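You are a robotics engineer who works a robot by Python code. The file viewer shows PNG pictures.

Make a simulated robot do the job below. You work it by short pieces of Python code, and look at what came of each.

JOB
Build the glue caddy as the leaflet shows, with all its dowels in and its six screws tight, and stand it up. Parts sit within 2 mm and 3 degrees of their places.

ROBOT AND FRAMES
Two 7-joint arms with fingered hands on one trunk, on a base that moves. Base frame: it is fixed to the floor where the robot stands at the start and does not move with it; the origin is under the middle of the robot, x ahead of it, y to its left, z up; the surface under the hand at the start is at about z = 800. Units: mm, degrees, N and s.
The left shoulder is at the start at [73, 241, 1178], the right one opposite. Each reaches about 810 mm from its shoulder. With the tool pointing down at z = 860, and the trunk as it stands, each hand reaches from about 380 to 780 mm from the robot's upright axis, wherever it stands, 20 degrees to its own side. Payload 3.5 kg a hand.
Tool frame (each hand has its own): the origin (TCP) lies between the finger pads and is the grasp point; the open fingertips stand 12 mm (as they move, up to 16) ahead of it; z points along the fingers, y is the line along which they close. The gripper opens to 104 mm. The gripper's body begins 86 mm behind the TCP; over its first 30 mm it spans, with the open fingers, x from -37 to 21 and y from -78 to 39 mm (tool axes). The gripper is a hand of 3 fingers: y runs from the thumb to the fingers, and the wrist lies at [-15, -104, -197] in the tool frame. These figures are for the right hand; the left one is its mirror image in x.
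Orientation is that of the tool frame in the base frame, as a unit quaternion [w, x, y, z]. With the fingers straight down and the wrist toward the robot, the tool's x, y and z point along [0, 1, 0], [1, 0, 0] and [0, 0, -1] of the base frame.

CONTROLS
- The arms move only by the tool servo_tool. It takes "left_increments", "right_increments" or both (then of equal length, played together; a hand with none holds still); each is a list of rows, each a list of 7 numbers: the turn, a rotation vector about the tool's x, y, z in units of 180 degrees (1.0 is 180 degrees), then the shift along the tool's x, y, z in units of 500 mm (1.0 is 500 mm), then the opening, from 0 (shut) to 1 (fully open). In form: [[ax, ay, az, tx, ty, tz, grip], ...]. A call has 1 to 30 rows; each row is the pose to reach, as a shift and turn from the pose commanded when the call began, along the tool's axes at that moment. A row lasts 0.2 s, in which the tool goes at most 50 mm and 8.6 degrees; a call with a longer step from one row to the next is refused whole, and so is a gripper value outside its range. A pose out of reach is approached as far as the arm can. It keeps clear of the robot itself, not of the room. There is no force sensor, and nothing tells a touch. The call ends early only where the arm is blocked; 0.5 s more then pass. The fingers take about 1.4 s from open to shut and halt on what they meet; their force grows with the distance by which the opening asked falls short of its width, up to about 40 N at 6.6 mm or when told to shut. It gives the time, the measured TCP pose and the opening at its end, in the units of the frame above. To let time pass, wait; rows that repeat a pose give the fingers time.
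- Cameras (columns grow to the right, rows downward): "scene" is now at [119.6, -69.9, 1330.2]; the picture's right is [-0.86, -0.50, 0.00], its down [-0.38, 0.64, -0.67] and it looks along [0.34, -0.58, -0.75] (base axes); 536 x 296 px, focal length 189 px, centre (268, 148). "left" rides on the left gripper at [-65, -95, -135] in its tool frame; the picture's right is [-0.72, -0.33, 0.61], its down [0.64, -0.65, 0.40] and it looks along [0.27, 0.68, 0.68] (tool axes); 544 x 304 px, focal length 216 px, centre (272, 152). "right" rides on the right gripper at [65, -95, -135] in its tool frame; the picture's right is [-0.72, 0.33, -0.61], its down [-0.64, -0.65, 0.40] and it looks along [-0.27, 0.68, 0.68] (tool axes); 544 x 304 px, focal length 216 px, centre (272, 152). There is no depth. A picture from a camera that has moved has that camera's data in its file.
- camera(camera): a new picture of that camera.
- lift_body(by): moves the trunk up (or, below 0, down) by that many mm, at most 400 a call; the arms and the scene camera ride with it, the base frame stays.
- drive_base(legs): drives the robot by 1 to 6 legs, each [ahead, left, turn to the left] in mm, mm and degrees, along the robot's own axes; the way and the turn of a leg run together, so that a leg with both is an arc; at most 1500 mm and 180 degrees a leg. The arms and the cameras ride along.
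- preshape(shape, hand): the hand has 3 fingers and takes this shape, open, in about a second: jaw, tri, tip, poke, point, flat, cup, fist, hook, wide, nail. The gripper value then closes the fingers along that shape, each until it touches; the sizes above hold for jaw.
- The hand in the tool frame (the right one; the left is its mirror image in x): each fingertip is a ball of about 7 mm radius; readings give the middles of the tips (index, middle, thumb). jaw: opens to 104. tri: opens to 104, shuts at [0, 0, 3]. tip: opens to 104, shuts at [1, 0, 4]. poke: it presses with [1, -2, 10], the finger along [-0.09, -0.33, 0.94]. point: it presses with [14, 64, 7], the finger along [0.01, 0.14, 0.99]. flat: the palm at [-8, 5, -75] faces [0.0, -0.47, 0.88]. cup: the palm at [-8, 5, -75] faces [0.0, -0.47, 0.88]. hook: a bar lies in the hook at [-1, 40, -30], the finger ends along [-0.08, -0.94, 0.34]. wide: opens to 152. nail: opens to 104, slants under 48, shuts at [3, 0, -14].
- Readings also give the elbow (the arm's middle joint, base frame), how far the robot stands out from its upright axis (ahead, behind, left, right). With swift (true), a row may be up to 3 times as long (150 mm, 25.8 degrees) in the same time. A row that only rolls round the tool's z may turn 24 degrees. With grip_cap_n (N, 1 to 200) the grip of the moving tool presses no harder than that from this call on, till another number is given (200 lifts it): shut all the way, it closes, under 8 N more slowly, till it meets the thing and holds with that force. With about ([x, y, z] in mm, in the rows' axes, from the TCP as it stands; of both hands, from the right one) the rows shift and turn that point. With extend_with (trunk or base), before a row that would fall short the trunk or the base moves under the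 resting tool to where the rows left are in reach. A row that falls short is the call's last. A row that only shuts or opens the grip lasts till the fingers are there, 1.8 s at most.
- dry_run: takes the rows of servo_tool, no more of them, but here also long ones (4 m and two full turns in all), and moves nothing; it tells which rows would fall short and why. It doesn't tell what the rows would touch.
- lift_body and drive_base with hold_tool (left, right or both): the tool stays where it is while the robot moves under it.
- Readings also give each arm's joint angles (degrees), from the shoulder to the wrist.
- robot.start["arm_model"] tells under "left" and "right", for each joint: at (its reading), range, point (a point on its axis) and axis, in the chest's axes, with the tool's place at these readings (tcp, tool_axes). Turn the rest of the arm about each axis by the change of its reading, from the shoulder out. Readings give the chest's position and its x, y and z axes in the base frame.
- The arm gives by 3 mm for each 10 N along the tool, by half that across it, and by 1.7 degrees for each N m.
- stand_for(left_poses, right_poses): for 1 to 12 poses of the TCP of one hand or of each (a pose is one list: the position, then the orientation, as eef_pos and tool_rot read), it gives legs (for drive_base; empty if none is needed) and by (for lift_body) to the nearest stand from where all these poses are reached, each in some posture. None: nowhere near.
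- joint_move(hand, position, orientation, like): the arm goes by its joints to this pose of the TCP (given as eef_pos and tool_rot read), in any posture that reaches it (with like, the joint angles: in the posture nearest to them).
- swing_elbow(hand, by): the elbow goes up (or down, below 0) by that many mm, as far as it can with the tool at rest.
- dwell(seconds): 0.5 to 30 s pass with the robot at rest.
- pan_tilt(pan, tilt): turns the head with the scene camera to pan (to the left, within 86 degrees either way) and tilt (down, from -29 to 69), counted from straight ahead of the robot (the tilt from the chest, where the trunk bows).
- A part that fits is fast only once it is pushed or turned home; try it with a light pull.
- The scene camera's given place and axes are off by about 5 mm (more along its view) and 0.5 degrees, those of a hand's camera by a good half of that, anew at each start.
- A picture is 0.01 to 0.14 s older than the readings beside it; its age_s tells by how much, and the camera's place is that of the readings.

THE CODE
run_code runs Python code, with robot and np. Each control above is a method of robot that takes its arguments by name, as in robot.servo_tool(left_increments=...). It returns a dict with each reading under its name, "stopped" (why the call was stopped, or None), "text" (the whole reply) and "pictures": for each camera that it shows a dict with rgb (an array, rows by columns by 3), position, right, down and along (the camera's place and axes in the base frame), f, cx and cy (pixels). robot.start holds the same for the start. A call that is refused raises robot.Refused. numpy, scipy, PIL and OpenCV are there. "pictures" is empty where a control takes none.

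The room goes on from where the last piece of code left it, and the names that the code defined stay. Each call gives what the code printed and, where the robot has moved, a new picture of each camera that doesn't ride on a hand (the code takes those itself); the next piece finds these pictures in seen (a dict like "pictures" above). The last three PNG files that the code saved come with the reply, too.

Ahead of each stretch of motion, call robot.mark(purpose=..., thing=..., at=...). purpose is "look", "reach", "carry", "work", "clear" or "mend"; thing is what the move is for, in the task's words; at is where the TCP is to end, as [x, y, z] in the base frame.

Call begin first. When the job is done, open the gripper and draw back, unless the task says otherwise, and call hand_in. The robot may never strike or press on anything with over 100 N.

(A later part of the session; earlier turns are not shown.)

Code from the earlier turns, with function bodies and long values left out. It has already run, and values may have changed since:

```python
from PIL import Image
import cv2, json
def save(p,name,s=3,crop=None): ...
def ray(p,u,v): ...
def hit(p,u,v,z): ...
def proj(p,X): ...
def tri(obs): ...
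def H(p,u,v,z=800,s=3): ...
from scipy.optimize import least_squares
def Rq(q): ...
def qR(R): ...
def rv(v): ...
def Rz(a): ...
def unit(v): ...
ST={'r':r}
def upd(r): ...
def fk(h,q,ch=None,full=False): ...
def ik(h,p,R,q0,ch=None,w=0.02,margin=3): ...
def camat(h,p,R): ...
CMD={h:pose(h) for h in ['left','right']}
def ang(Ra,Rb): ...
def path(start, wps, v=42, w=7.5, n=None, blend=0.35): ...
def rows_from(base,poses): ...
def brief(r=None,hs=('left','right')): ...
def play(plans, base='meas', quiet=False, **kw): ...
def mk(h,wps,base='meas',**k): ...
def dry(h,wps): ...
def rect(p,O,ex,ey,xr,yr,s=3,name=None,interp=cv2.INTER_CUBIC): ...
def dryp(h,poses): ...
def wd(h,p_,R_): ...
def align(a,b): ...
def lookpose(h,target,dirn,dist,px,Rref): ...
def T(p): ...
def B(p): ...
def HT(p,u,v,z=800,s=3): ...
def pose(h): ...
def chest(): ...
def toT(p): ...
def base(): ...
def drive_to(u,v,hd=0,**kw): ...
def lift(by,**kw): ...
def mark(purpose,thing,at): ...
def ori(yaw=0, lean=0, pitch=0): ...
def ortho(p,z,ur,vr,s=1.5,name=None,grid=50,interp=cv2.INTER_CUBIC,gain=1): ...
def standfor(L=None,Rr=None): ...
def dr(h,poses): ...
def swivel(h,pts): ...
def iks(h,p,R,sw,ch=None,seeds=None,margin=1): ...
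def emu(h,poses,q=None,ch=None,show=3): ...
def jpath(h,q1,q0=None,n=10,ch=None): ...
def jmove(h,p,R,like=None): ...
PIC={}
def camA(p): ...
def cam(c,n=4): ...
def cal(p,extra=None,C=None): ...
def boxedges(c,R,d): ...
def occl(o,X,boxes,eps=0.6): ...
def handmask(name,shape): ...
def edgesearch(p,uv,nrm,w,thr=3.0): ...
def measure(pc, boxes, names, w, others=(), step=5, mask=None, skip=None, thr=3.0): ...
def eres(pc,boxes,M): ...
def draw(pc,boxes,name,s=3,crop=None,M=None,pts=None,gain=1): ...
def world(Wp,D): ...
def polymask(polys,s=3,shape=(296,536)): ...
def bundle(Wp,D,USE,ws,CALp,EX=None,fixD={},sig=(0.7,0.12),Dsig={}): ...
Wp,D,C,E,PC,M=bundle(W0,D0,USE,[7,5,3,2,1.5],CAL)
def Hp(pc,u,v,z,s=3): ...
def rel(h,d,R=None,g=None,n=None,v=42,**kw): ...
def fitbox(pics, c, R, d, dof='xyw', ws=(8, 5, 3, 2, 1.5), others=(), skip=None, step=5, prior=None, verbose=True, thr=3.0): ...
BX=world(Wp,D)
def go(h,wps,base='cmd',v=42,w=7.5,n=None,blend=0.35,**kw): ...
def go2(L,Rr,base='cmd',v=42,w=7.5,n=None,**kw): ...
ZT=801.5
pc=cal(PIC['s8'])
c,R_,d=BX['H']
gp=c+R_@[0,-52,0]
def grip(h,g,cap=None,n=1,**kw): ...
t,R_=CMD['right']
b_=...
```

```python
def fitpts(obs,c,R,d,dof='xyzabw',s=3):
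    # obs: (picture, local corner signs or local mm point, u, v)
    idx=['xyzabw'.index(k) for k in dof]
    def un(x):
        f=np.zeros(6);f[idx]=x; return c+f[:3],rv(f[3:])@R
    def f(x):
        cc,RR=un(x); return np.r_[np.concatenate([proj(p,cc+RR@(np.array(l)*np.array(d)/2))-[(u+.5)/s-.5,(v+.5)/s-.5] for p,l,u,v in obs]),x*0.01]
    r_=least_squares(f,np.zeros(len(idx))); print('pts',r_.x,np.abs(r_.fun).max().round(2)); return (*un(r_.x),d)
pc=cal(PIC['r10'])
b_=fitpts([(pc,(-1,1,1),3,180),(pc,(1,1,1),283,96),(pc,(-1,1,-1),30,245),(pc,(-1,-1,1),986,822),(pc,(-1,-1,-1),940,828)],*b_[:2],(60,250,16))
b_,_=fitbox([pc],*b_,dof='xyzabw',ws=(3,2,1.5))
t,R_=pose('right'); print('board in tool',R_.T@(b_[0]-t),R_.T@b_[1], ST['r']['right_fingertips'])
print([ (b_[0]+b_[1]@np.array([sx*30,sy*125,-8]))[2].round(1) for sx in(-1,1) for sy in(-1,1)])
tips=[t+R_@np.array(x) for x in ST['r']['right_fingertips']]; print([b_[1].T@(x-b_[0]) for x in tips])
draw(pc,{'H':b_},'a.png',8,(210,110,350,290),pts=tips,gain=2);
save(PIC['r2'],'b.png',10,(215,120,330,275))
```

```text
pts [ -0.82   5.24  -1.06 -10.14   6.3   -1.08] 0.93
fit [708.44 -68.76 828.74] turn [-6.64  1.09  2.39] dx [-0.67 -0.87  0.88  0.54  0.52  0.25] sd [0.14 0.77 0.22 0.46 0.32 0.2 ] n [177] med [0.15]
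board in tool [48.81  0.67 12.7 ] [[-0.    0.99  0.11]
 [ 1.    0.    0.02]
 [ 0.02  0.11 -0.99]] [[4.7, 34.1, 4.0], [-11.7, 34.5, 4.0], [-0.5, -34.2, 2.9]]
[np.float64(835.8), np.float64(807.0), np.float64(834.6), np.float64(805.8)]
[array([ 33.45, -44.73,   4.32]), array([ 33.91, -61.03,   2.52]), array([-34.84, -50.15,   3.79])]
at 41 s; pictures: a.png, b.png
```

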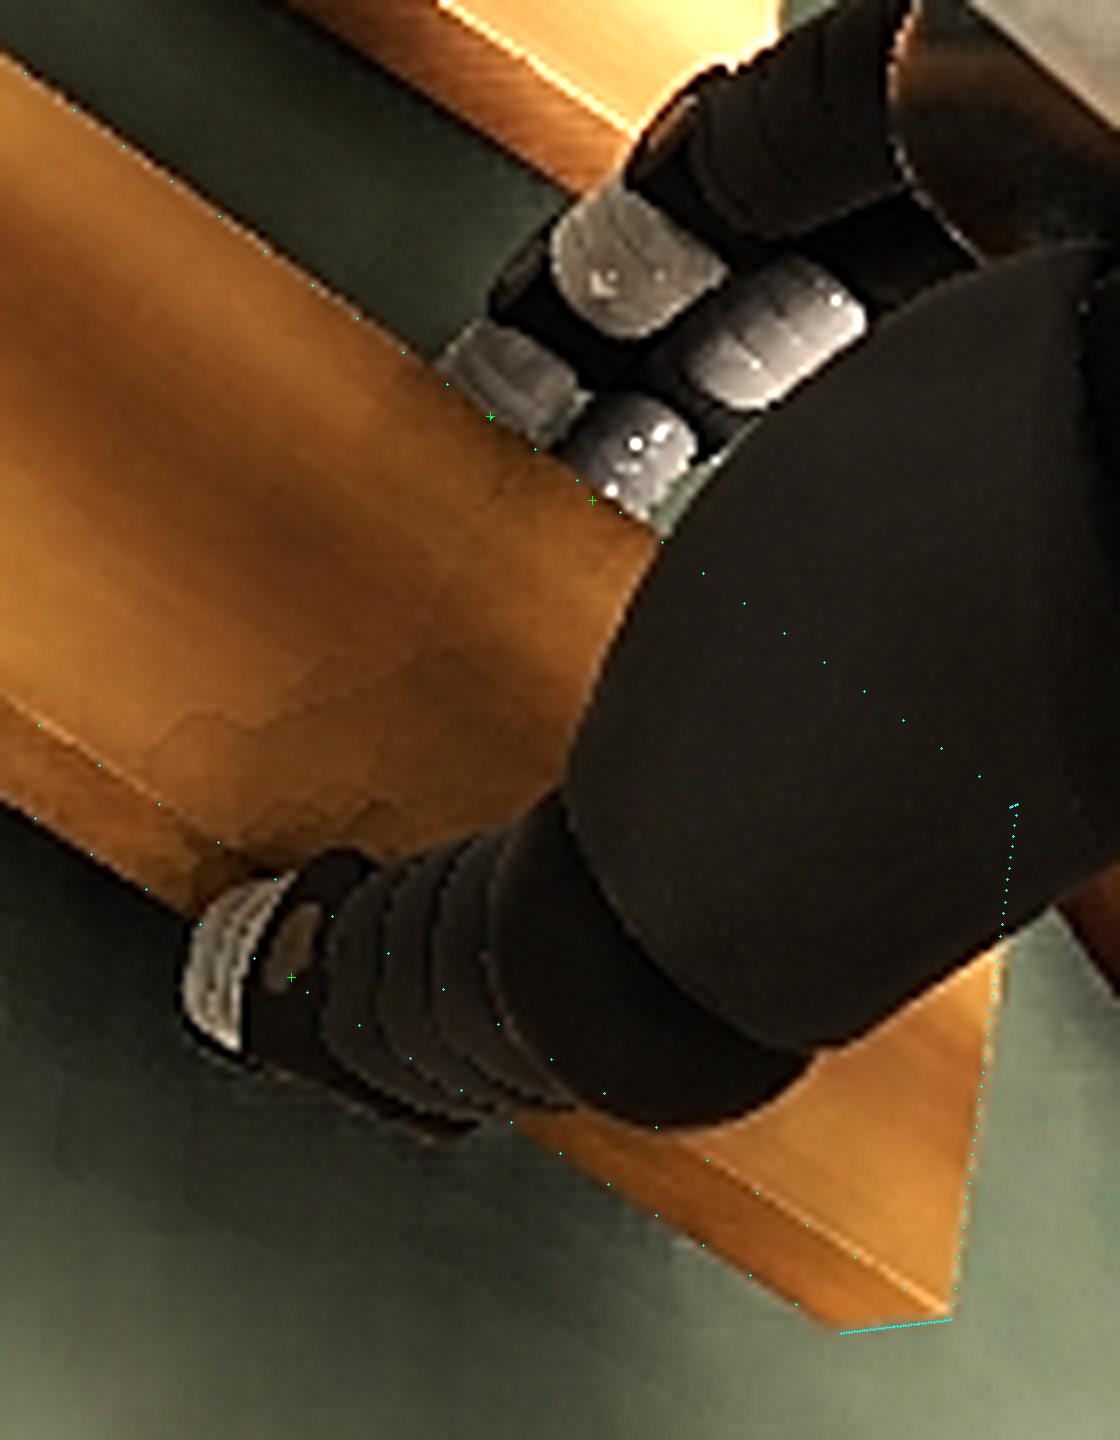

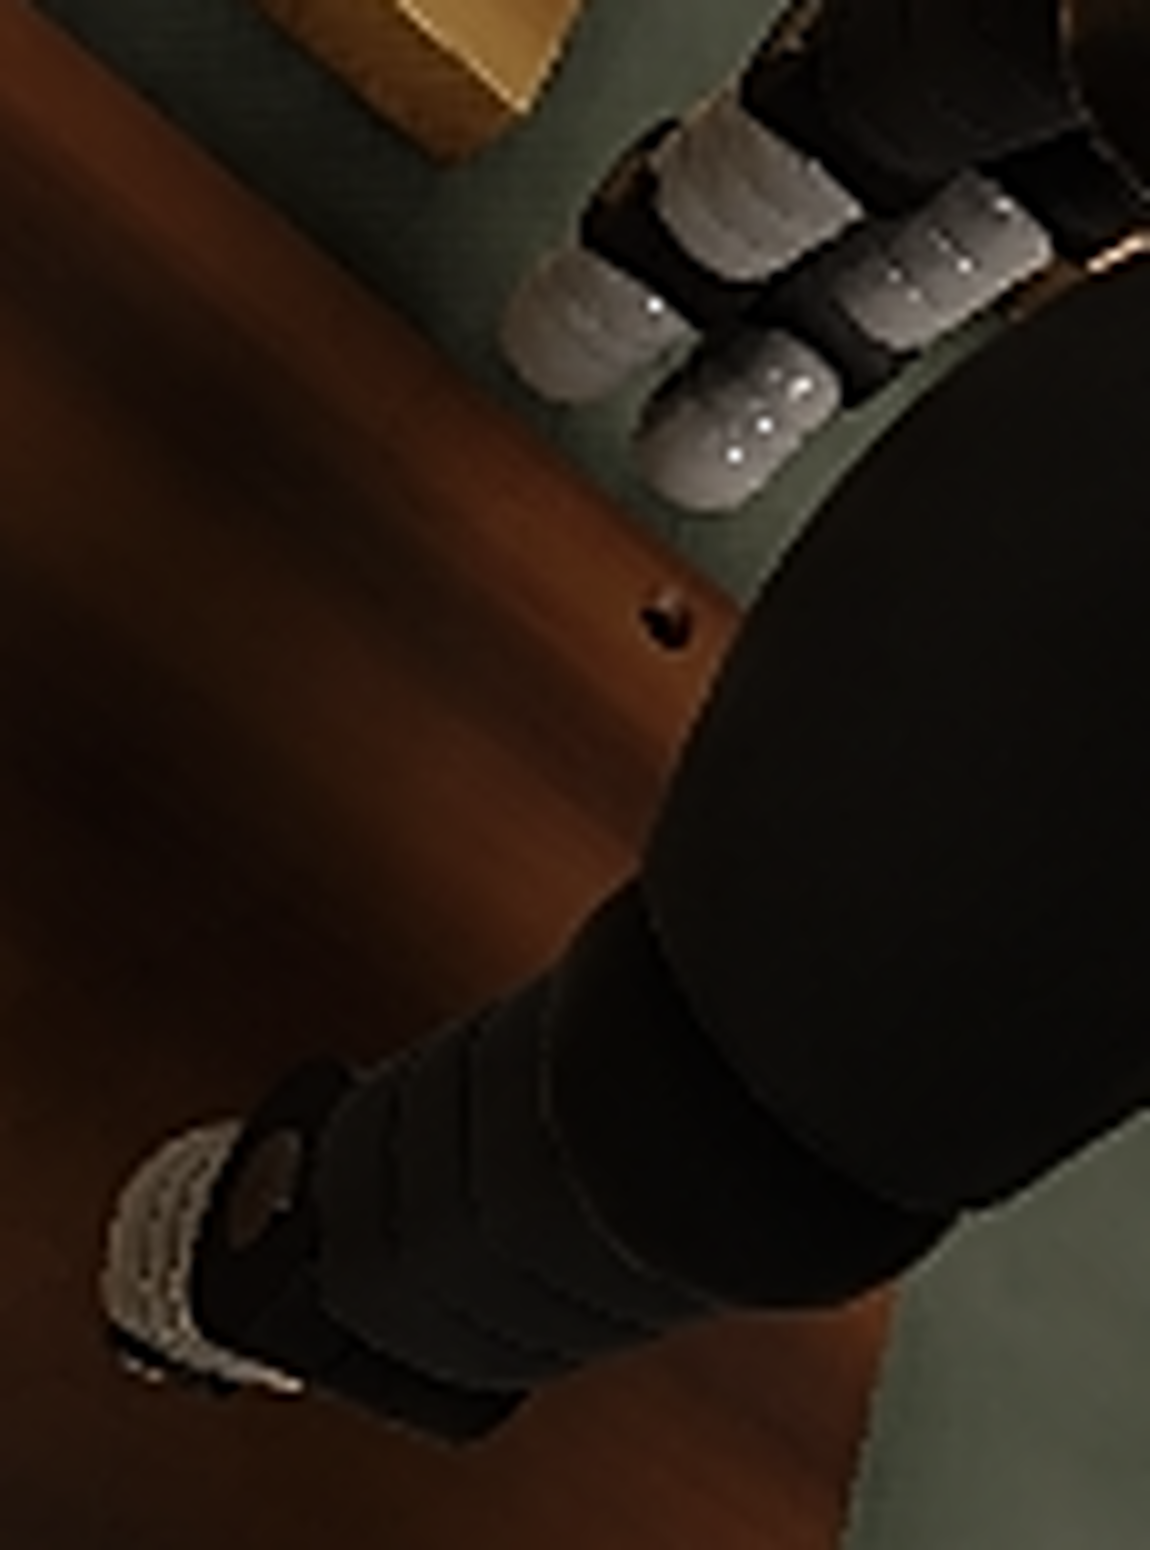

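```python
go('right',[([710,-117,816.5],)],v=14)
grip('right',0.76)
mark('clear','handle rail',[720,-200,890])
go('right',[([710,-120,850],),([725,-230,890],ori(5,0,15),0.3)])
PIC['r11']=cam('right'); PIC['s11']=cam('scene')
BX['H'],_=fitbox([cal(PIC['r11']),cal(PIC['s11'])],np.array([708,-68,ZT+8]),Rz(2.4),(60,250,16),ws=(5,3,2,1.5))
draw(cal(PIC['r11']),{k:BX[k] for k in['H','R2','B']},'a.png');
print(ST['r']['trunk travel left (down, up)'])
for tgt in [([925,-375,815],ori(-17,0,15)),([925,-375,815],ori(-17,0,0)),([940,-250,815],ori(-60,0,0))]:
    dryp('right',mk('right',[(np.array(tgt[0])+[0,0,40],tgt[1]),tgt])); standfor(Rr=[(np.array(tgt[0],float),tgt[1])])
```

```text
right p [ 710.4  -116.57  817.4 ] z [-0. -0. -1.] y [ 1.    0.04 -0.  ] open 47.8 cmd-meas [-0.4  -0.43 -0.9 ] 0.18 q [61.0, -1.6, -66.2, 68.7, 14.9, -75.8, 60.0]
t 42.4 stopped None
right p [ 710.21 -116.64  817.3 ] z [-0. -0. -1.] y [ 1.    0.04 -0.  ] open 78.6 cmd-meas [-0.21 -0.36 -0.8 ] 0.18 q [61.0, -1.5, -66.2, 68.8, 14.9, -75.8, 60.0]
t 44.0 stopped None
tips [[6.6, 46.6, 4.0], [-11.1, 47.3, 4.2], [0.4, -48.3, 3.3]]
right p [ 723.87 -230.73  890.5 ] z [ 0.26  0.02 -0.97] y [0.96 0.09 0.26] open 33.2 cmd-meas [ 1.13  0.73 -0.5 ] 0.38 q [58.6, 22.8, -62.9, 99.9, 10.8, -75.2, 59.3]
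t 45.5 stopped None
fit [705.67 -66.8  809.5 ] turn [0.   0.   2.17] dx [-2.33  1.2  -0.23] sd [0.11 0.2  0.1 ] n [129, 48] med [0.21, 0.19]
[-278.0, 476.0]
right hand would fall short: row 7, 8 (row 7: the arm is stretched; short by 32.0 mm and 2.0 degrees; the last pose is in reach with the trunk moved by -150.0 mm; with extend_with the robot looks for a place from which the rows are in reach)
right fingertips at the last pose, as now bent (base frame): [[744.0, -698.0, 816.0], [734.0, -711.0, 816.0], [704.0, -674.0, 805.0]]
legs: [[150.0, 75.0, 0.0]]
by: 0.0
right hand would fall short: row 6, 7, 8 (row 6: the arm is stretched; short by 35.0 mm and 4.0 degrees; the last pose is in reach with the trunk moved by -250.0 mm; with extend_with the robot looks for a place from which the rows are in reach)
right fingertips at the last pose, as now bent (base frame): [[743.0, -697.0, 810.0], [733.0, -711.0, 810.0], [703.0, -673.0, 811.0]]
legs: [[150.0, 0.0, 0.0], [0.0, 0.0, 15.0]]
by: 0.0
right hand would fall short: row 6, 7, 8, 9, 10, 11 (row 6: the arm is stretched; short by 10.0 mm and 3.0 degrees; no clear posture reaches the last pose from here; it does with the base 200.0 mm ahead and 0.0 to the left and the trunk moved by -150.0; with extend_with the robot looks for a place from which the rows are in reach)
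right fingertips at the last pose, as now bent (base frame): [[792.0, -599.0, 810.0], [775.0, -602.0, 810.0], [779.0, -553.0, 811.0]]
legs: [[150.0, 75.0, 0.0], [0.0, 0.0, 30.0]]
by: 0.0
at 46 s; pictures: scene, a.png
```

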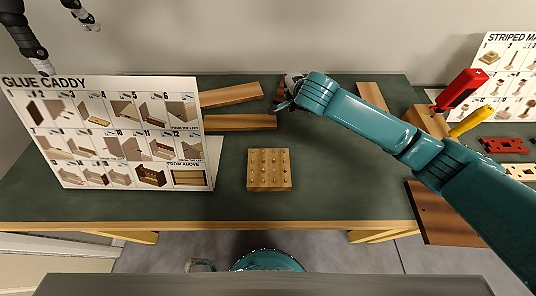

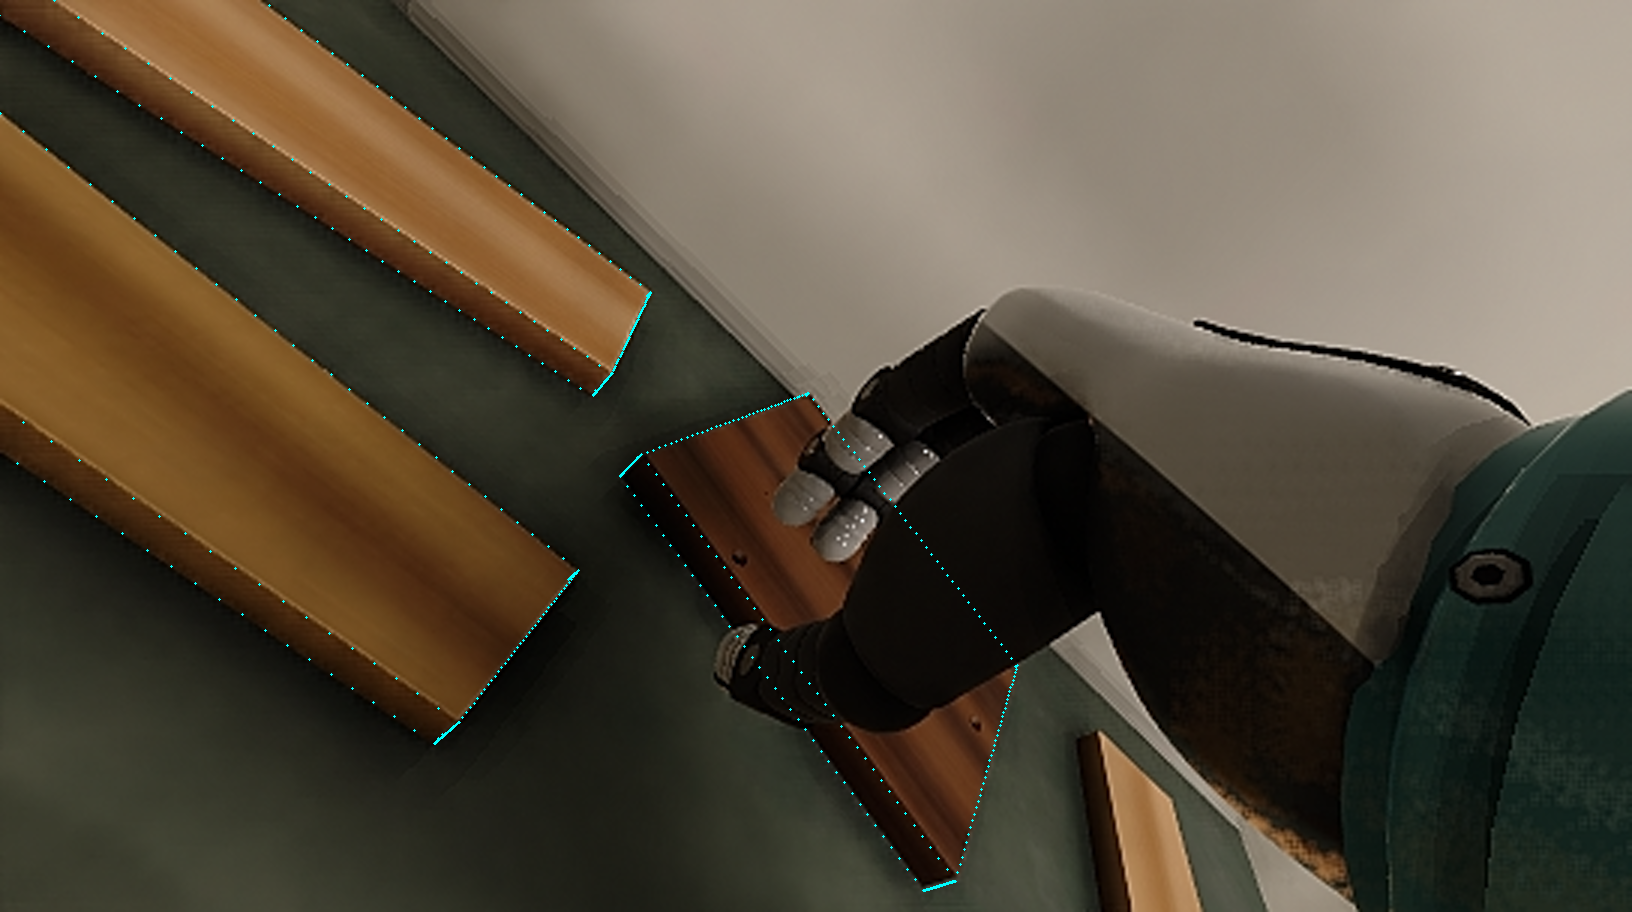

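```python
mark('reach','far end panel',[925,-375,815])
lift(-150,hold_tool='both'); brief()
print(T(ST['r']['left_elbow']),T(ST['r']['right_elbow']),ST['r']['stands out'])
PIC['s12']=cam('scene'); save(PIC['s12'],'a.png')
for tgt in [([925,-375,815],ori(-17,0,0)),([940,-250,815],ori(-60,0,0)),([960,-300,815],ori(0,0,0))]:
    dryp('right',mk('right',[(np.array(tgt[0])+[0,0,40],tgt[1]),tgt]))
```

```text
chest [ 239.3  -161.34 1035.7 ] pitch 17.6 [-128.0, 626.0] stopped None
left p [ 562.35  128.33 1160.  ] z [ 0.  0. -1.] y [1. 0. 0.] open 98.0 cmd-meas [0. 0. 0.] 0.0 q [147.8, 58.5, -66.1, 107.6, 100.1, -114.8, 51.7]
right p [ 724.36 -229.78  891.3 ] z [ 0.26  0.02 -0.97] y [0.96 0.09 0.26] open 30.5 cmd-meas [0. 0. 0.] 0.0 q [78.4, 20.6, -52.0, 118.3, 22.7, -102.8, 55.4]
t 48.3 stopped None
[ 389.19  320.37 1152.5 ] [ 521.83 -485.93  902.  ] [645.0, 240.0, 557.0, 395.0]
every row is in reach
right fingertips at the last pose, as now bent (base frame): [[743.0, -699.0, 810.0], [731.0, -712.0, 810.0], [703.0, -675.0, 811.0]]
right hand would fall short: row 8, 9, 10, 11 (row 8: the arm is stretched; short by 13.0 mm and 4.0 degrees; no clear posture reaches the last pose from here; it does with the base 200.0 mm ahead and 0.0 to the left; with extend_with the robot looks for a place from which the rows are in reach)
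right fingertips at the last pose, as now bent (base frame): [[790.0, -601.0, 810.0], [773.0, -602.0, 810.0], [778.0, -556.0, 811.0]]
right hand would fall short: row 7, 8 (row 7: the arm is stretched; short by 31.0 mm and 1.0 degrees; the last pose is in reach with the trunk moved by -50.0 mm; with extend_with the robot looks for a place from which the rows are in reach)
right fingertips at the last pose, as now bent (base frame): [[805.0, -635.0, 809.0], [798.0, -651.0, 809.0], [760.0, -624.0, 811.0]]
at 48 s; pictures: scene, a.png
```

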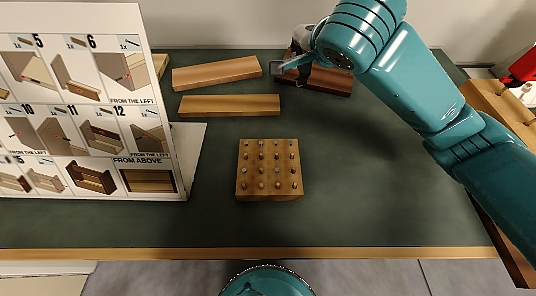

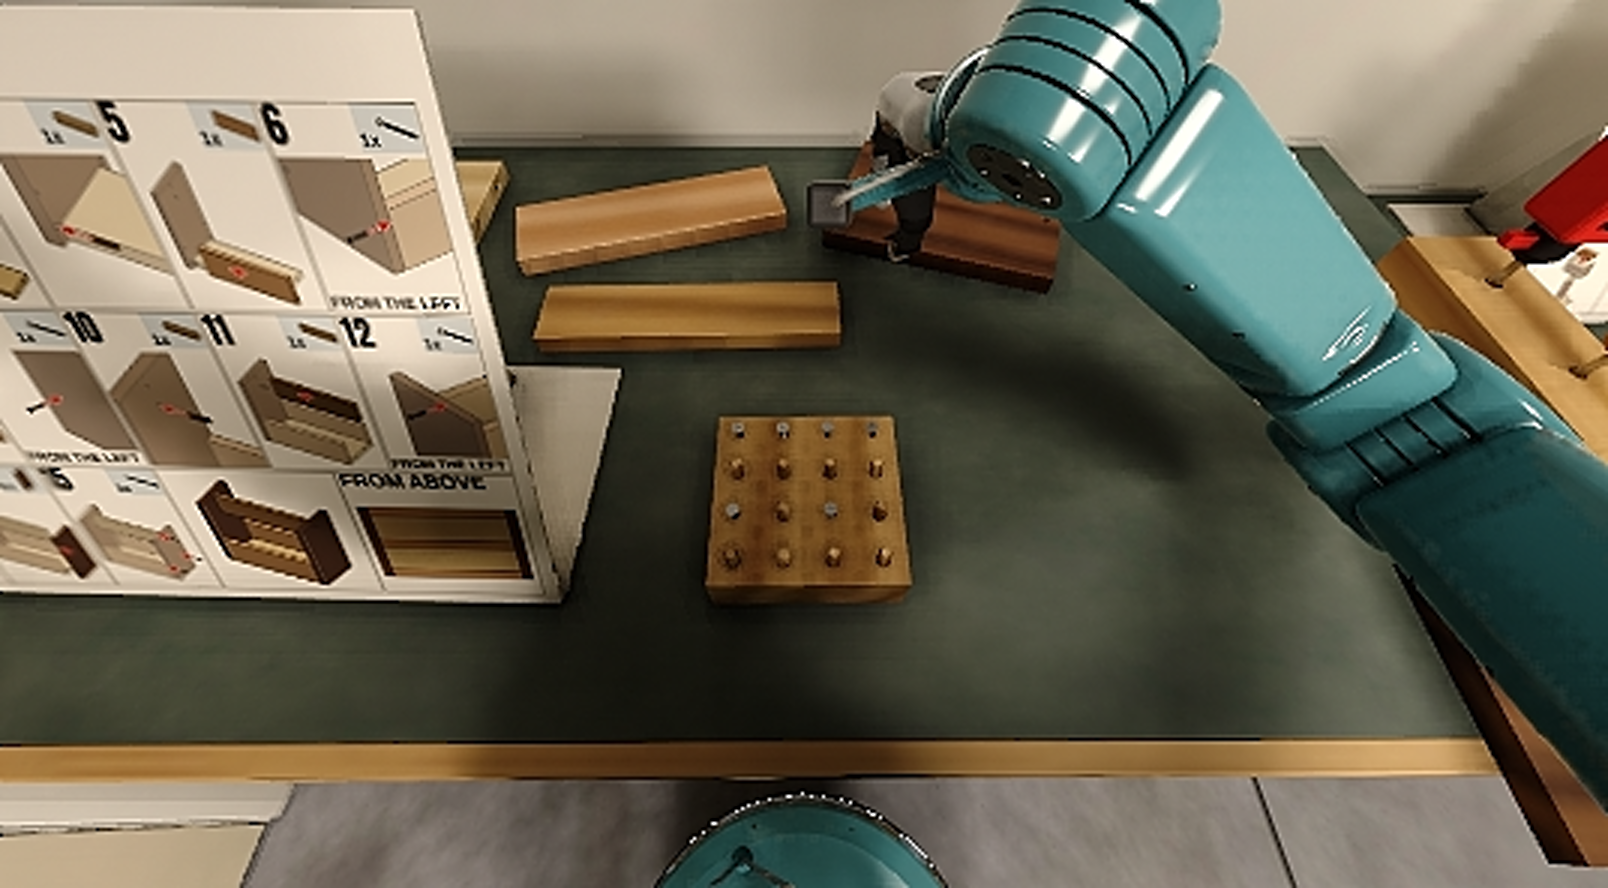

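```python
import matplotlib; matplotlib.use('Agg'); import matplotlib.pyplot as plt
def pushsim(c,yaw,pts,mu=0.6,rad=8,half=(80,105),cc=71):
    c=np.array(c[:2],float);th=np.radians(yaw);out=[(c.copy(),yaw)]
    P_=np.concatenate([np.linspace(a,b,int(np.linalg.norm(np.array(b)-a)/0.5)+2) for a,b in zip(np.array(pts,float),np.array(pts,float)[1:])])
    for i in range(1,len(P_)):
        R=np.array([[np.cos(th),-np.sin(th)],[np.sin(th),np.cos(th)]]); q=R.T@(P_[i]-c); cl=np.clip(q,-np.array(half),half); dd=np.linalg.norm(q-cl)
        if dd<rad and dd>0:
            n=(cl-q)/dd; t=np.array([-n[1],n[0]]); vp=R.T@(P_[i]-P_[i-1]); vp=vp+n*((rad-dd)-vp@n)
            k=np.array([-cl[1],cl[0]]); A=np.eye(2)+np.outer(k,k)/cc**2; f=np.linalg.solve(A,vp)
            if abs(f@t)>mu*(f@n):
                f=n+mu*np.sign(f@t)*t; f=f*(vp@n)/((A@f)@n)
            c=c+R@f; th+=(k@f)/cc**2
        if i%100==0 or i==len(P_)-1: out.append((c.copy(),np.degrees(th)))
    return out
def plotw(ax,bx,col='k'):
    for n,(c,R,d) in bx.items():
        q=np.array([c+R@[sx*d[0]/2,sy*d[1]/2,0] for sx,sy in[(1,1),(1,-1),(-1,-1),(-1,1),(1,1)]]); ax.plot(-q[:,1],q[:,0],col,lw=.7)
    ax.set_aspect('equal')
c,R_,d=BX['B']; print(c)
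fig,axs=plt.subplots(1,3,figsize=(16,6))
for ax,(e,end) in zip(axs,[(40,(720,-440)),(25,(690,-470)),(55,(720,-440))]):
    s0=(c+R_@[95,-e,0])[:2]; s1=s0+[-70,0]
    plotw(ax,{k:v for k,v in BX.items() if k!='B'})
    for mu,col in[(0.4,'r'),(0.8,'b')]:
        o=pushsim(c,-17.4,[s0,s1,end],mu); print(e,s0,mu,o[-1])
        for cc_,yw in o[::2]+[o[-1]]: plotw(ax,{'B':(np.r_[cc_,0],Rz(yw),d)},col)
    ax.plot([-s0[1],-s1[1],-end[1]],[s0[0],s1[0],end[0]],'g')
plt.tight_layout();plt.savefig('a.png',dpi=90);plt.close()
```

```text
Traceback (most recent call last):
  File "code36", line 2, in <module>
    import matplotlib; matplotlib.use('Agg'); import matplotlib.pyplot as plt
    ^^^^^^^^^^^^^^^^^
ModuleNotFoundError: No module named 'matplotlib'
at 48 s; pictures: none, as the robot has not moved
```

```python
def pushsim(c,yaw,pts,mu=0.6,rad=8,half=(80,105),cc=71):
    c=np.array(c[:2],float);th=np.radians(yaw);out=[(c.copy(),yaw)]
    P_=np.concatenate([np.linspace(a,b,int(np.linalg.norm(np.array(b)-a)/0.5)+2) for a,b in zip(np.array(pts,float),np.array(pts,float)[1:])])
    for i in range(1,len(P_)):
        R=np.array([[np.cos(th),-np.sin(th)],[np.sin(th),np.cos(th)]]); q=R.T@(P_[i]-c); cl=np.clip(q,-np.array(half),half); dd=np.linalg.norm(q-cl)
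        if dd<rad and dd>0:
            n=(cl-q)/dd; t=np.array([-n[1],n[0]]); vp=R.T@(P_[i]-P_[i-1]); vp=vp+n*((rad-dd)-vp@n)
            k=np.array([-cl[1],cl[0]]); A=np.eye(2)+np.outer(k,k)/cc**2; f=np.linalg.solve(A,vp)
            if abs(f@t)>mu*(f@n):
                f=n+mu*np.sign(f@t)*t; f=f*(vp@n)/((A@f)@n)
            c=c+R@f; th+=(k@f)/cc**2
        if i%100==0 or i==len(P_)-1: out.append((c.copy(),np.degrees(th)))
    return out
def canvas(): return np.full((700,700,3),255,np.uint8)
def xy(p): return (int(round(-p[1]-50)),int(round(1000-p[0])))
def plotw(im,bx,col=(0,0,0)):
    for n,(c,R,d) in bx.items():
        q=np.array([xy(c+R@[sx*d[0]/2,sy*d[1]/2,0]) for sx,sy in[(1,1),(1,-1),(-1,-1),(-1,1)]]); cv2.polylines(im,[q],True,col,1)
c,R_,d=BX['B']; print(c); ims=[]
for e,end in [(40,(730,-470)),(60,(740,-470))]:
    s0=(c+R_@[95,-e,0])[:2]; s1=s0+[-80,-15]; im=canvas()
    plotw(im,{k:v for k,v in BX.items() if k!='B'})
    for mu,col in[(0.4,(255,0,0)),(0.8,(0,0,255))]:
        o=pushsim(c,-17.4,[s0,s1,end],mu); print(e,s0,mu,o[-1])
        for cc_,yw in o[::2]+[o[-1]]: plotw(im,{'B':(np.r_[cc_,0],Rz(yw),d)},col)
    cv2.polylines(im,[np.array([xy(x) for x in(s0,s1,end)])],False,(0,160,0),2); ims.append(im[:500])
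Image.fromarray(np.hstack(ims)).save('a.png')
```

```text
[ 850.58 -303.34  809.55]
40 [ 929.32 -369.86] 0.4 (array([ 809.78, -291.28]), np.float64(-48.126564262499016))
40 [ 929.32 -369.86] 0.8 (array([ 809.14, -294.29]), np.float64(-49.3599329814198))
60 [ 923.35 -388.95] 0.4 (array([ 819.97, -294.47]), np.float64(-47.5291543892874))
60 [ 923.35 -388.95] 0.8 (array([ 819.05, -297.91]), np.float64(-49.0421913100161))
at 48 s; pictures: a.png
```

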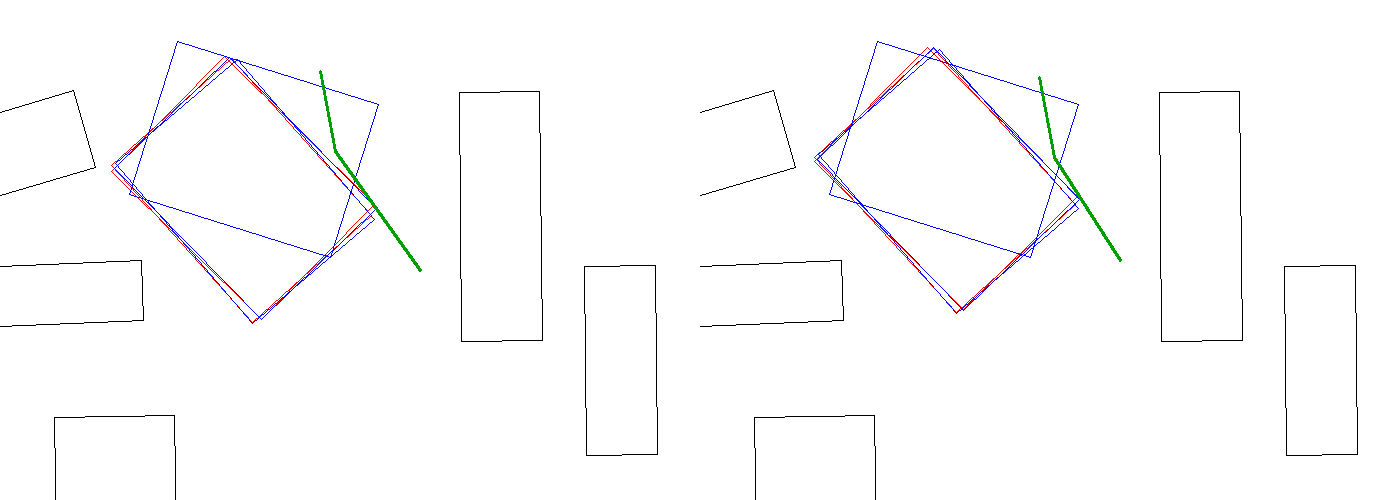

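```python
mark('reach','far end panel',[870,-185,815])
lift(75,hold_tool='left')
go('right',[([640,-330,1020],ori(10,0,5),0.2),([570,-470,1115],ori(15),0.0)])
print('elbow',T(ST['r']['right_elbow']))
```

```text
chest [ 209.9  -161.25 1107.5 ] pitch 12.6 [-203.0, 551.0] stopped None
right p [ 569.51 -470.81 1111.8 ] z [ 0.01 -0.   -1.  ] y [0.96 0.26 0.01] open 0.0 cmd-meas [0.49 0.81 3.2 ] 0.38 q [93.7, 67.1, -32.0, 121.2, 90.0, -104.6, 34.3]
t 52.5 stopped None
elbow [ 360.86 -672.91 1107.6 ]
at 53 s; pictures: scene
```

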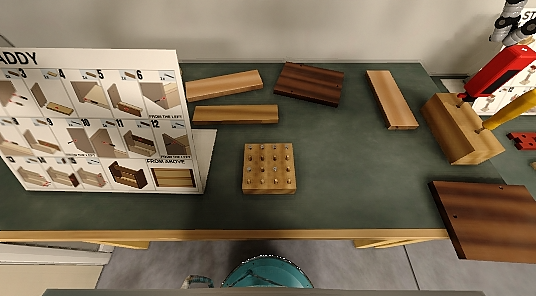

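```python
drive_to(132,-400)
PIC['s13']=cam('scene'); PIC['l13']=cam('left'); PIC['r13']=cam('right')
c,R_,d=BX['B']
def steer(c,yaw,Rr=135,straight=0):
    # centre path, clockwise from the present heading to 180
    h0=yaw+270; cor=c[:2]+Rr*np.array([np.cos(np.radians(h0-90)),np.sin(np.radians(h0-90))]); out=[]
    for a in np.linspace(0,h0-180,9):
        out.append((np.r_[cor+Rz(-a)[:2,:2]@(c[:2]-cor),0],yaw-a))
    return out
arc=steer(c,-17.4)
def pushpose(cc_,yw,back=0,side=0): return (cc_*[1,1,0]+Rz(yw)@[side,105+6.5+back,0]+[0,0,814.5],ori(yw))
p0=pushpose(c,-17.4,12)
wp=[([720,-170,1000],ori(-10),1.0),(p0[0]+[0,0,45],p0[1]),p0]+[pushpose(*a) for a in arc[1:]]
pl=mk('left',wp,'cmd'); dryp('left',pl); Q=emu('left',pl,show=2)
im=canvas(); plotw(im,BX)
for cc_,yw in arc: plotw(im,{'B':(cc_,Rz(yw),d)},(255,0,0))
Image.fromarray(im).save('a.png'); print(arc[-1],p0[0]); brief()
save(PIC['r13'],'b.png')
```

```text
base T (array([ 132.31, -400.73,    0.  ]), 0.10000000000000142) stopped None
left hand would fall short: row 15, 16, 17, 18, 19, 20, 21, 22, 23 (row 15: the arm is stretched; short by 23.0 mm and 7.0 degrees; the last pose is in reach with the trunk moved by -150.0 mm; with extend_with the robot looks for a place from which the rows are in reach)
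left fingertips at the last pose, as now bent (base frame): [[602.0, -727.0, 811.0], [617.0, -736.0, 811.0], [650.0, -622.0, 813.0]]
0 [ 580. -117. 1144.] [ 132.   65.  -73.  119.   93. -100.   53.] err 0.0 elbow [ 357.  101. 1188.] sw 73
2 [ 635. -138. 1087.] [124.  62. -78. 117.  84. -89.  50.] err 0.0 elbow [ 383.   92. 1170.] sw 80
4 [ 691. -158. 1030.] [116.  57. -83. 110.  77. -79.  46.] err 0.0 elbow [ 414.   75. 1152.] sw 84
6 [ 750. -172.  976.] [109.  50. -86.  98.  72. -69.  40.] err 0.0 elbow [ 446.   50. 1131.] sw 87
8 [ 812. -178.  923.] [103.  40. -87.  79.  73. -59.  29.] err 0.0 elbow [ 479.   12. 1107.] sw 88
10 [ 874. -184.  870.] [ 97.  26. -85.  50.  79. -52.   9.] err 0.0 elbow [ 513.  -53. 1078.] sw 86
12 [ 889. -200.  814.] [ 91.  16. -82.  31.  85. -46.  -8.] err 0.0 elbow [ 523. -105. 1050.] sw 82
14 [ 896. -251.  814.] [ 92.   3. -73.  11.  93. -49. -37.] err 8.9 elbow [ 530. -171. 1056.] sw 112
15 [ 896. -273.  814.] [ 91.   2. -71.  11.  94. -49. -44.] err 15.7 elbow [ 530. -178. 1055.] sw 132
16 [ 893. -295.  814.] [ 91.   1. -70.  11.  95. -51. -51.] err 21.4 elbow [ 529. -185. 1055.] sw 138
17 [ 888. -317.  814.] [ 91.  -1. -68.  11.  96. -53. -57.] err 26.1 elbow [ 528. -193. 1055.] sw 147
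18 [ 880. -337.  814.] [ 91.  -2. -67.  11.  97. -55. -63.] err 29.7 elbow [ 528. -200. 1055.] sw 149
19 [ 869. -357.  814.] [ 91.  -4. -67.  11.  98. -57. -68.] err 32.3 elbow [ 526. -208. 1056.] sw 144
20 [ 856. -375.  815.] [ 91.  -5. -67.  11.  99. -60. -73.] err 33.7 elbow [ 525. -215. 1056.] sw 148
21 [ 840. -391.  814.] [ 91.  -7. -67.  11. 100. -64. -79.] err 34.1 elbow [ 524. -223. 1057.] sw 161
22 [ 833. -398.  814.] [ 91.  -7. -67.  11. 100. -65. -81.] err 34.2 elbow [ 523. -226. 1057.] sw 154
(array([ 721.76, -397.97,    0.  ]), np.float64(-90.0)) [ 887.52 -185.49  814.5 ]
left p [ 565.09 -111.4  1159.2 ] z [ 0.  0. -1.] y [1. 0. 0.] open 98.0 cmd-meas [0. 0. 0.] 0.0 q [135.1, 65.6, -72.0, 118.5, 94.9, -103.2, 53.2]
right p [ 573.24 -710.58 1111.3 ] z [ 0.01 -0.   -1.  ] y [0.96 0.26 0.01] open 0.0 cmd-meas [0. 0. 0.] 0.0 q [93.8, 67.0, -32.1, 121.2, 89.9, -104.6, 34.3]
t 54.6 stopped None
at 55 s; pictures: scene, a.png, b.png
```

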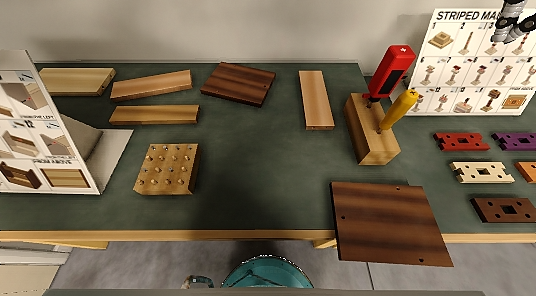

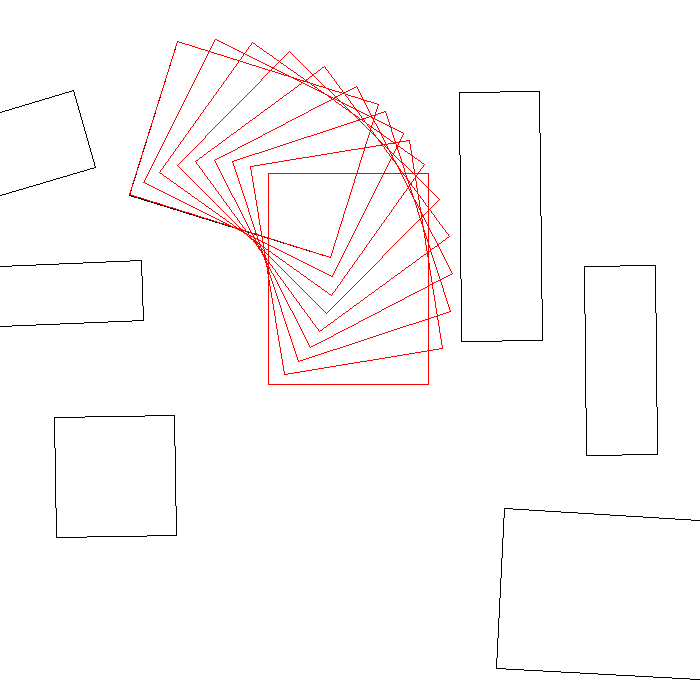

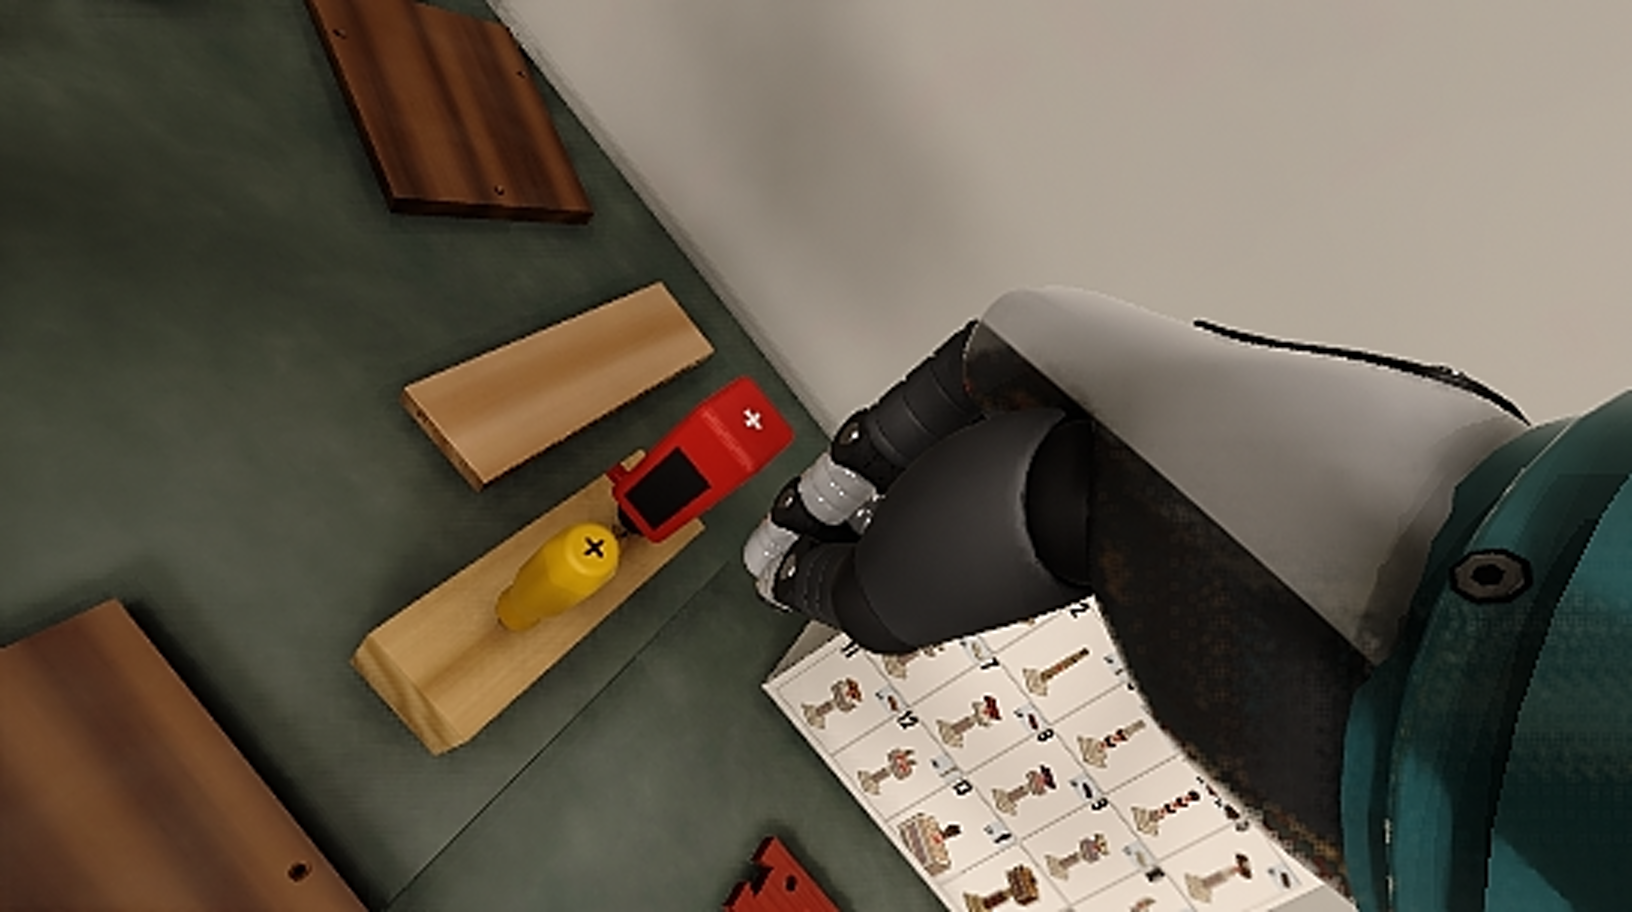

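```python
def pushpose(cc_,yw,back=0,side=0,lean=0): return (cc_*[1,1,0]+Rz(yw)@[side,105+6.5+back,0]+[0,0,814.5],ori(yw,lean))
for LE in (14,18):
    p0=pushpose(c,-17.4,12,lean=LE*0.6)
    wp=[([720,-170,1000],ori(-10),1.0),(p0[0]+[0,0,45],p0[1]),p0]+[pushpose(*a,lean=LE) for a in arc[1:]]
    pl=mk('left',wp,'cmd'); dryp('left',pl); print([round(wd('left',a,b)) for a,b,g in pl])
```

```text
left hand would fall short: row 18, 19, 20, 21, 22, 23 (row 18: the arm is stretched; short by 11.0 mm and 4.0 degrees; the last pose is in reach with the trunk moved by -150.0 mm; with extend_with the robot looks for a place from which the rows are in reach)
left fingertips at the last pose, as now bent (base frame): [[603.0, -727.0, 809.0], [618.0, -736.0, 813.0], [651.0, -622.0, 813.0]]
[345, 347, 354, 365, 381, 402, 426, 453, 482, 513, 545, 558, 562, 564, 571, 578, 583, 587, 590, 592, 593, 592, 592]
every row is in reach
left fingertips at the last pose, as now bent (base frame): [[604.0, -727.0, 809.0], [618.0, -736.0, 814.0], [651.0, -622.0, 813.0]]
[345, 347, 354, 365, 382, 403, 426, 453, 482, 513, 544, 556, 558, 559, 565, 570, 574, 577, 580, 581, 581, 580, 579]
at 55 s; pictures: scene
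```

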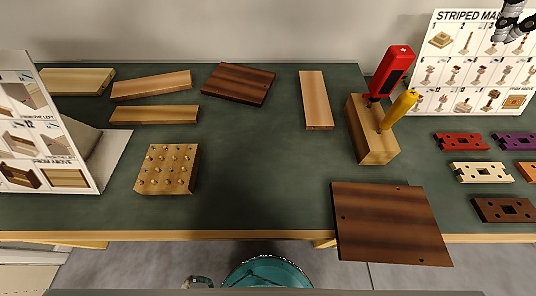

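```python
p0=pushpose(c,-17.4,11,lean=12)
go('left',[([700,-250,1020],ori(-10,5),1.0),([850,-215,900],ori(-17.4,12)),(p0[0]+[0,0,35],p0[1])],grip_cap_n=2)
print('elbow',T(ST['r']['left_elbow']))
PIC['l14']=cam('left'); PIC['s14']=cam('scene')
t,R_=pose('left'); tips=[t+R_@np.array(x)-[0,0,35] for x in ST['r']['left_fingertips']]
draw(cal(PIC['l14']),{k:BX[k] for k in['B','R2','R3','H']},'a.png',pts=tips);
```

```text
left p [ 885.69 -186.88  850.9 ] z [ 0.07  0.2  -0.98] y [ 0.95 -0.3   0.  ] open 98.0 cmd-meas [ 1.53  0.44 -1.4 ] 0.23 q [96.0, 21.2, -89.8, 48.6, 66.5, -50.4, 14.1]
t 57.8 stopped None
elbow [ 518.86  -82.92 1074.8 ]
at 58 s; pictures: scene, a.png
```

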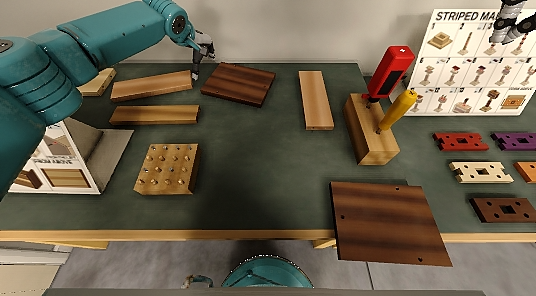

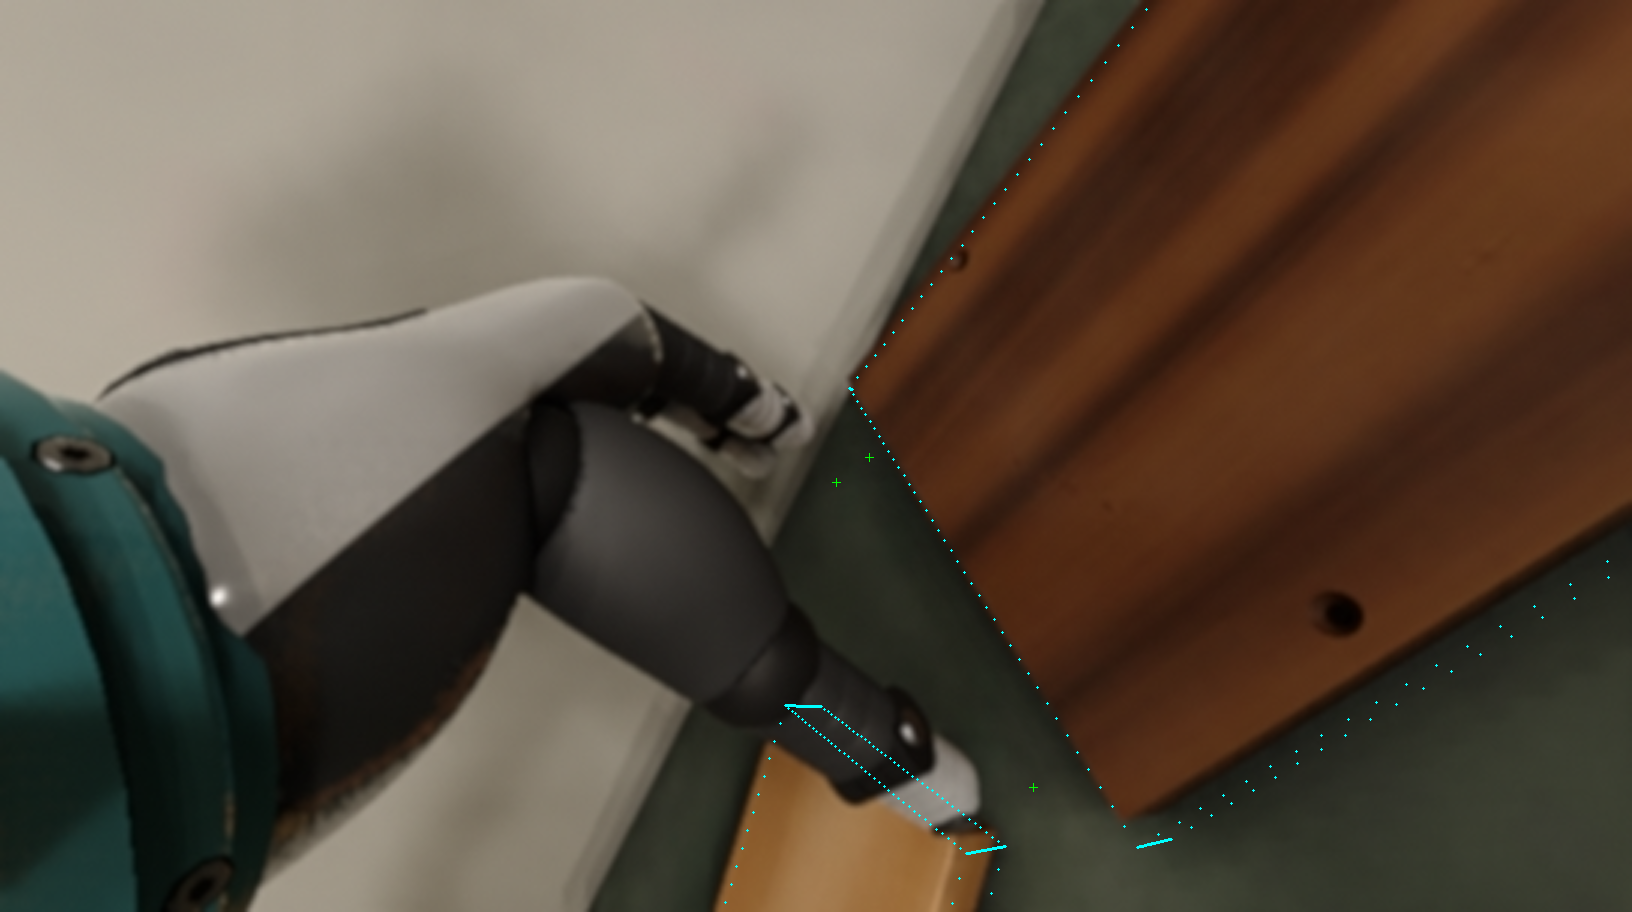

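```python
go('left',[pushpose(c,-17.4,11,3,lean=12)],v=20)
mark('carry','far end panel',[835,-398,815])
LEs=[14,16,18,19,20,20,20,20,20]
go('left',[pushpose(*a,side=3,lean=l) for a,l in zip(arc,LEs)]+[pushpose(arc[-1][0]+[-25,0,0],-90,side=3,lean=18)],v=22,w=6)
print('elbow',T(ST['r']['left_elbow']))
PIC['l15']=cam('left'); PIC['s15']=cam('scene')
b_,_=fitbox([cal(PIC['l15'])],arc[-1][0]+[-25,0,ZT+8],Rz(-90),(160,210,16),ws=(14,8,4,2))
draw(cal(PIC['l15']),{'B':b_,'R3':BX['R3'],'A':BX['A']},'a.png');
```

```text
left p [ 889.81 -187.51  813.9 ] z [ 0.07  0.2  -0.98] y [ 0.95 -0.3   0.  ] open 98.0 cmd-meas [0.27 0.17 0.6 ] 0.23 q [92.3, 18.4, -89.3, 42.6, 65.9, -46.4, 12.0]
t 58.7 stopped None
left p [ 807.2  -401.55  814.1 ] z [ 0.31 -0.   -0.95] y [ 0. -1.  0.] open 98.9 cmd-meas [1.06 0.58 0.4 ] 0.18 q [87.2, 7.5, -77.3, 46.1, 95.9, -53.1, -67.3]
t 62.2 stopped None
elbow [ 524.78 -151.66 1030.5 ]
fit [ 764.73 -398.82  809.5 ] turn [ -0.   -0.  -92.6] dx [67.97 -0.86 -2.6 ] sd [1.13 0.1  0.13] n [85] med [0.55]
at 62 s; pictures: scene, a.png
```

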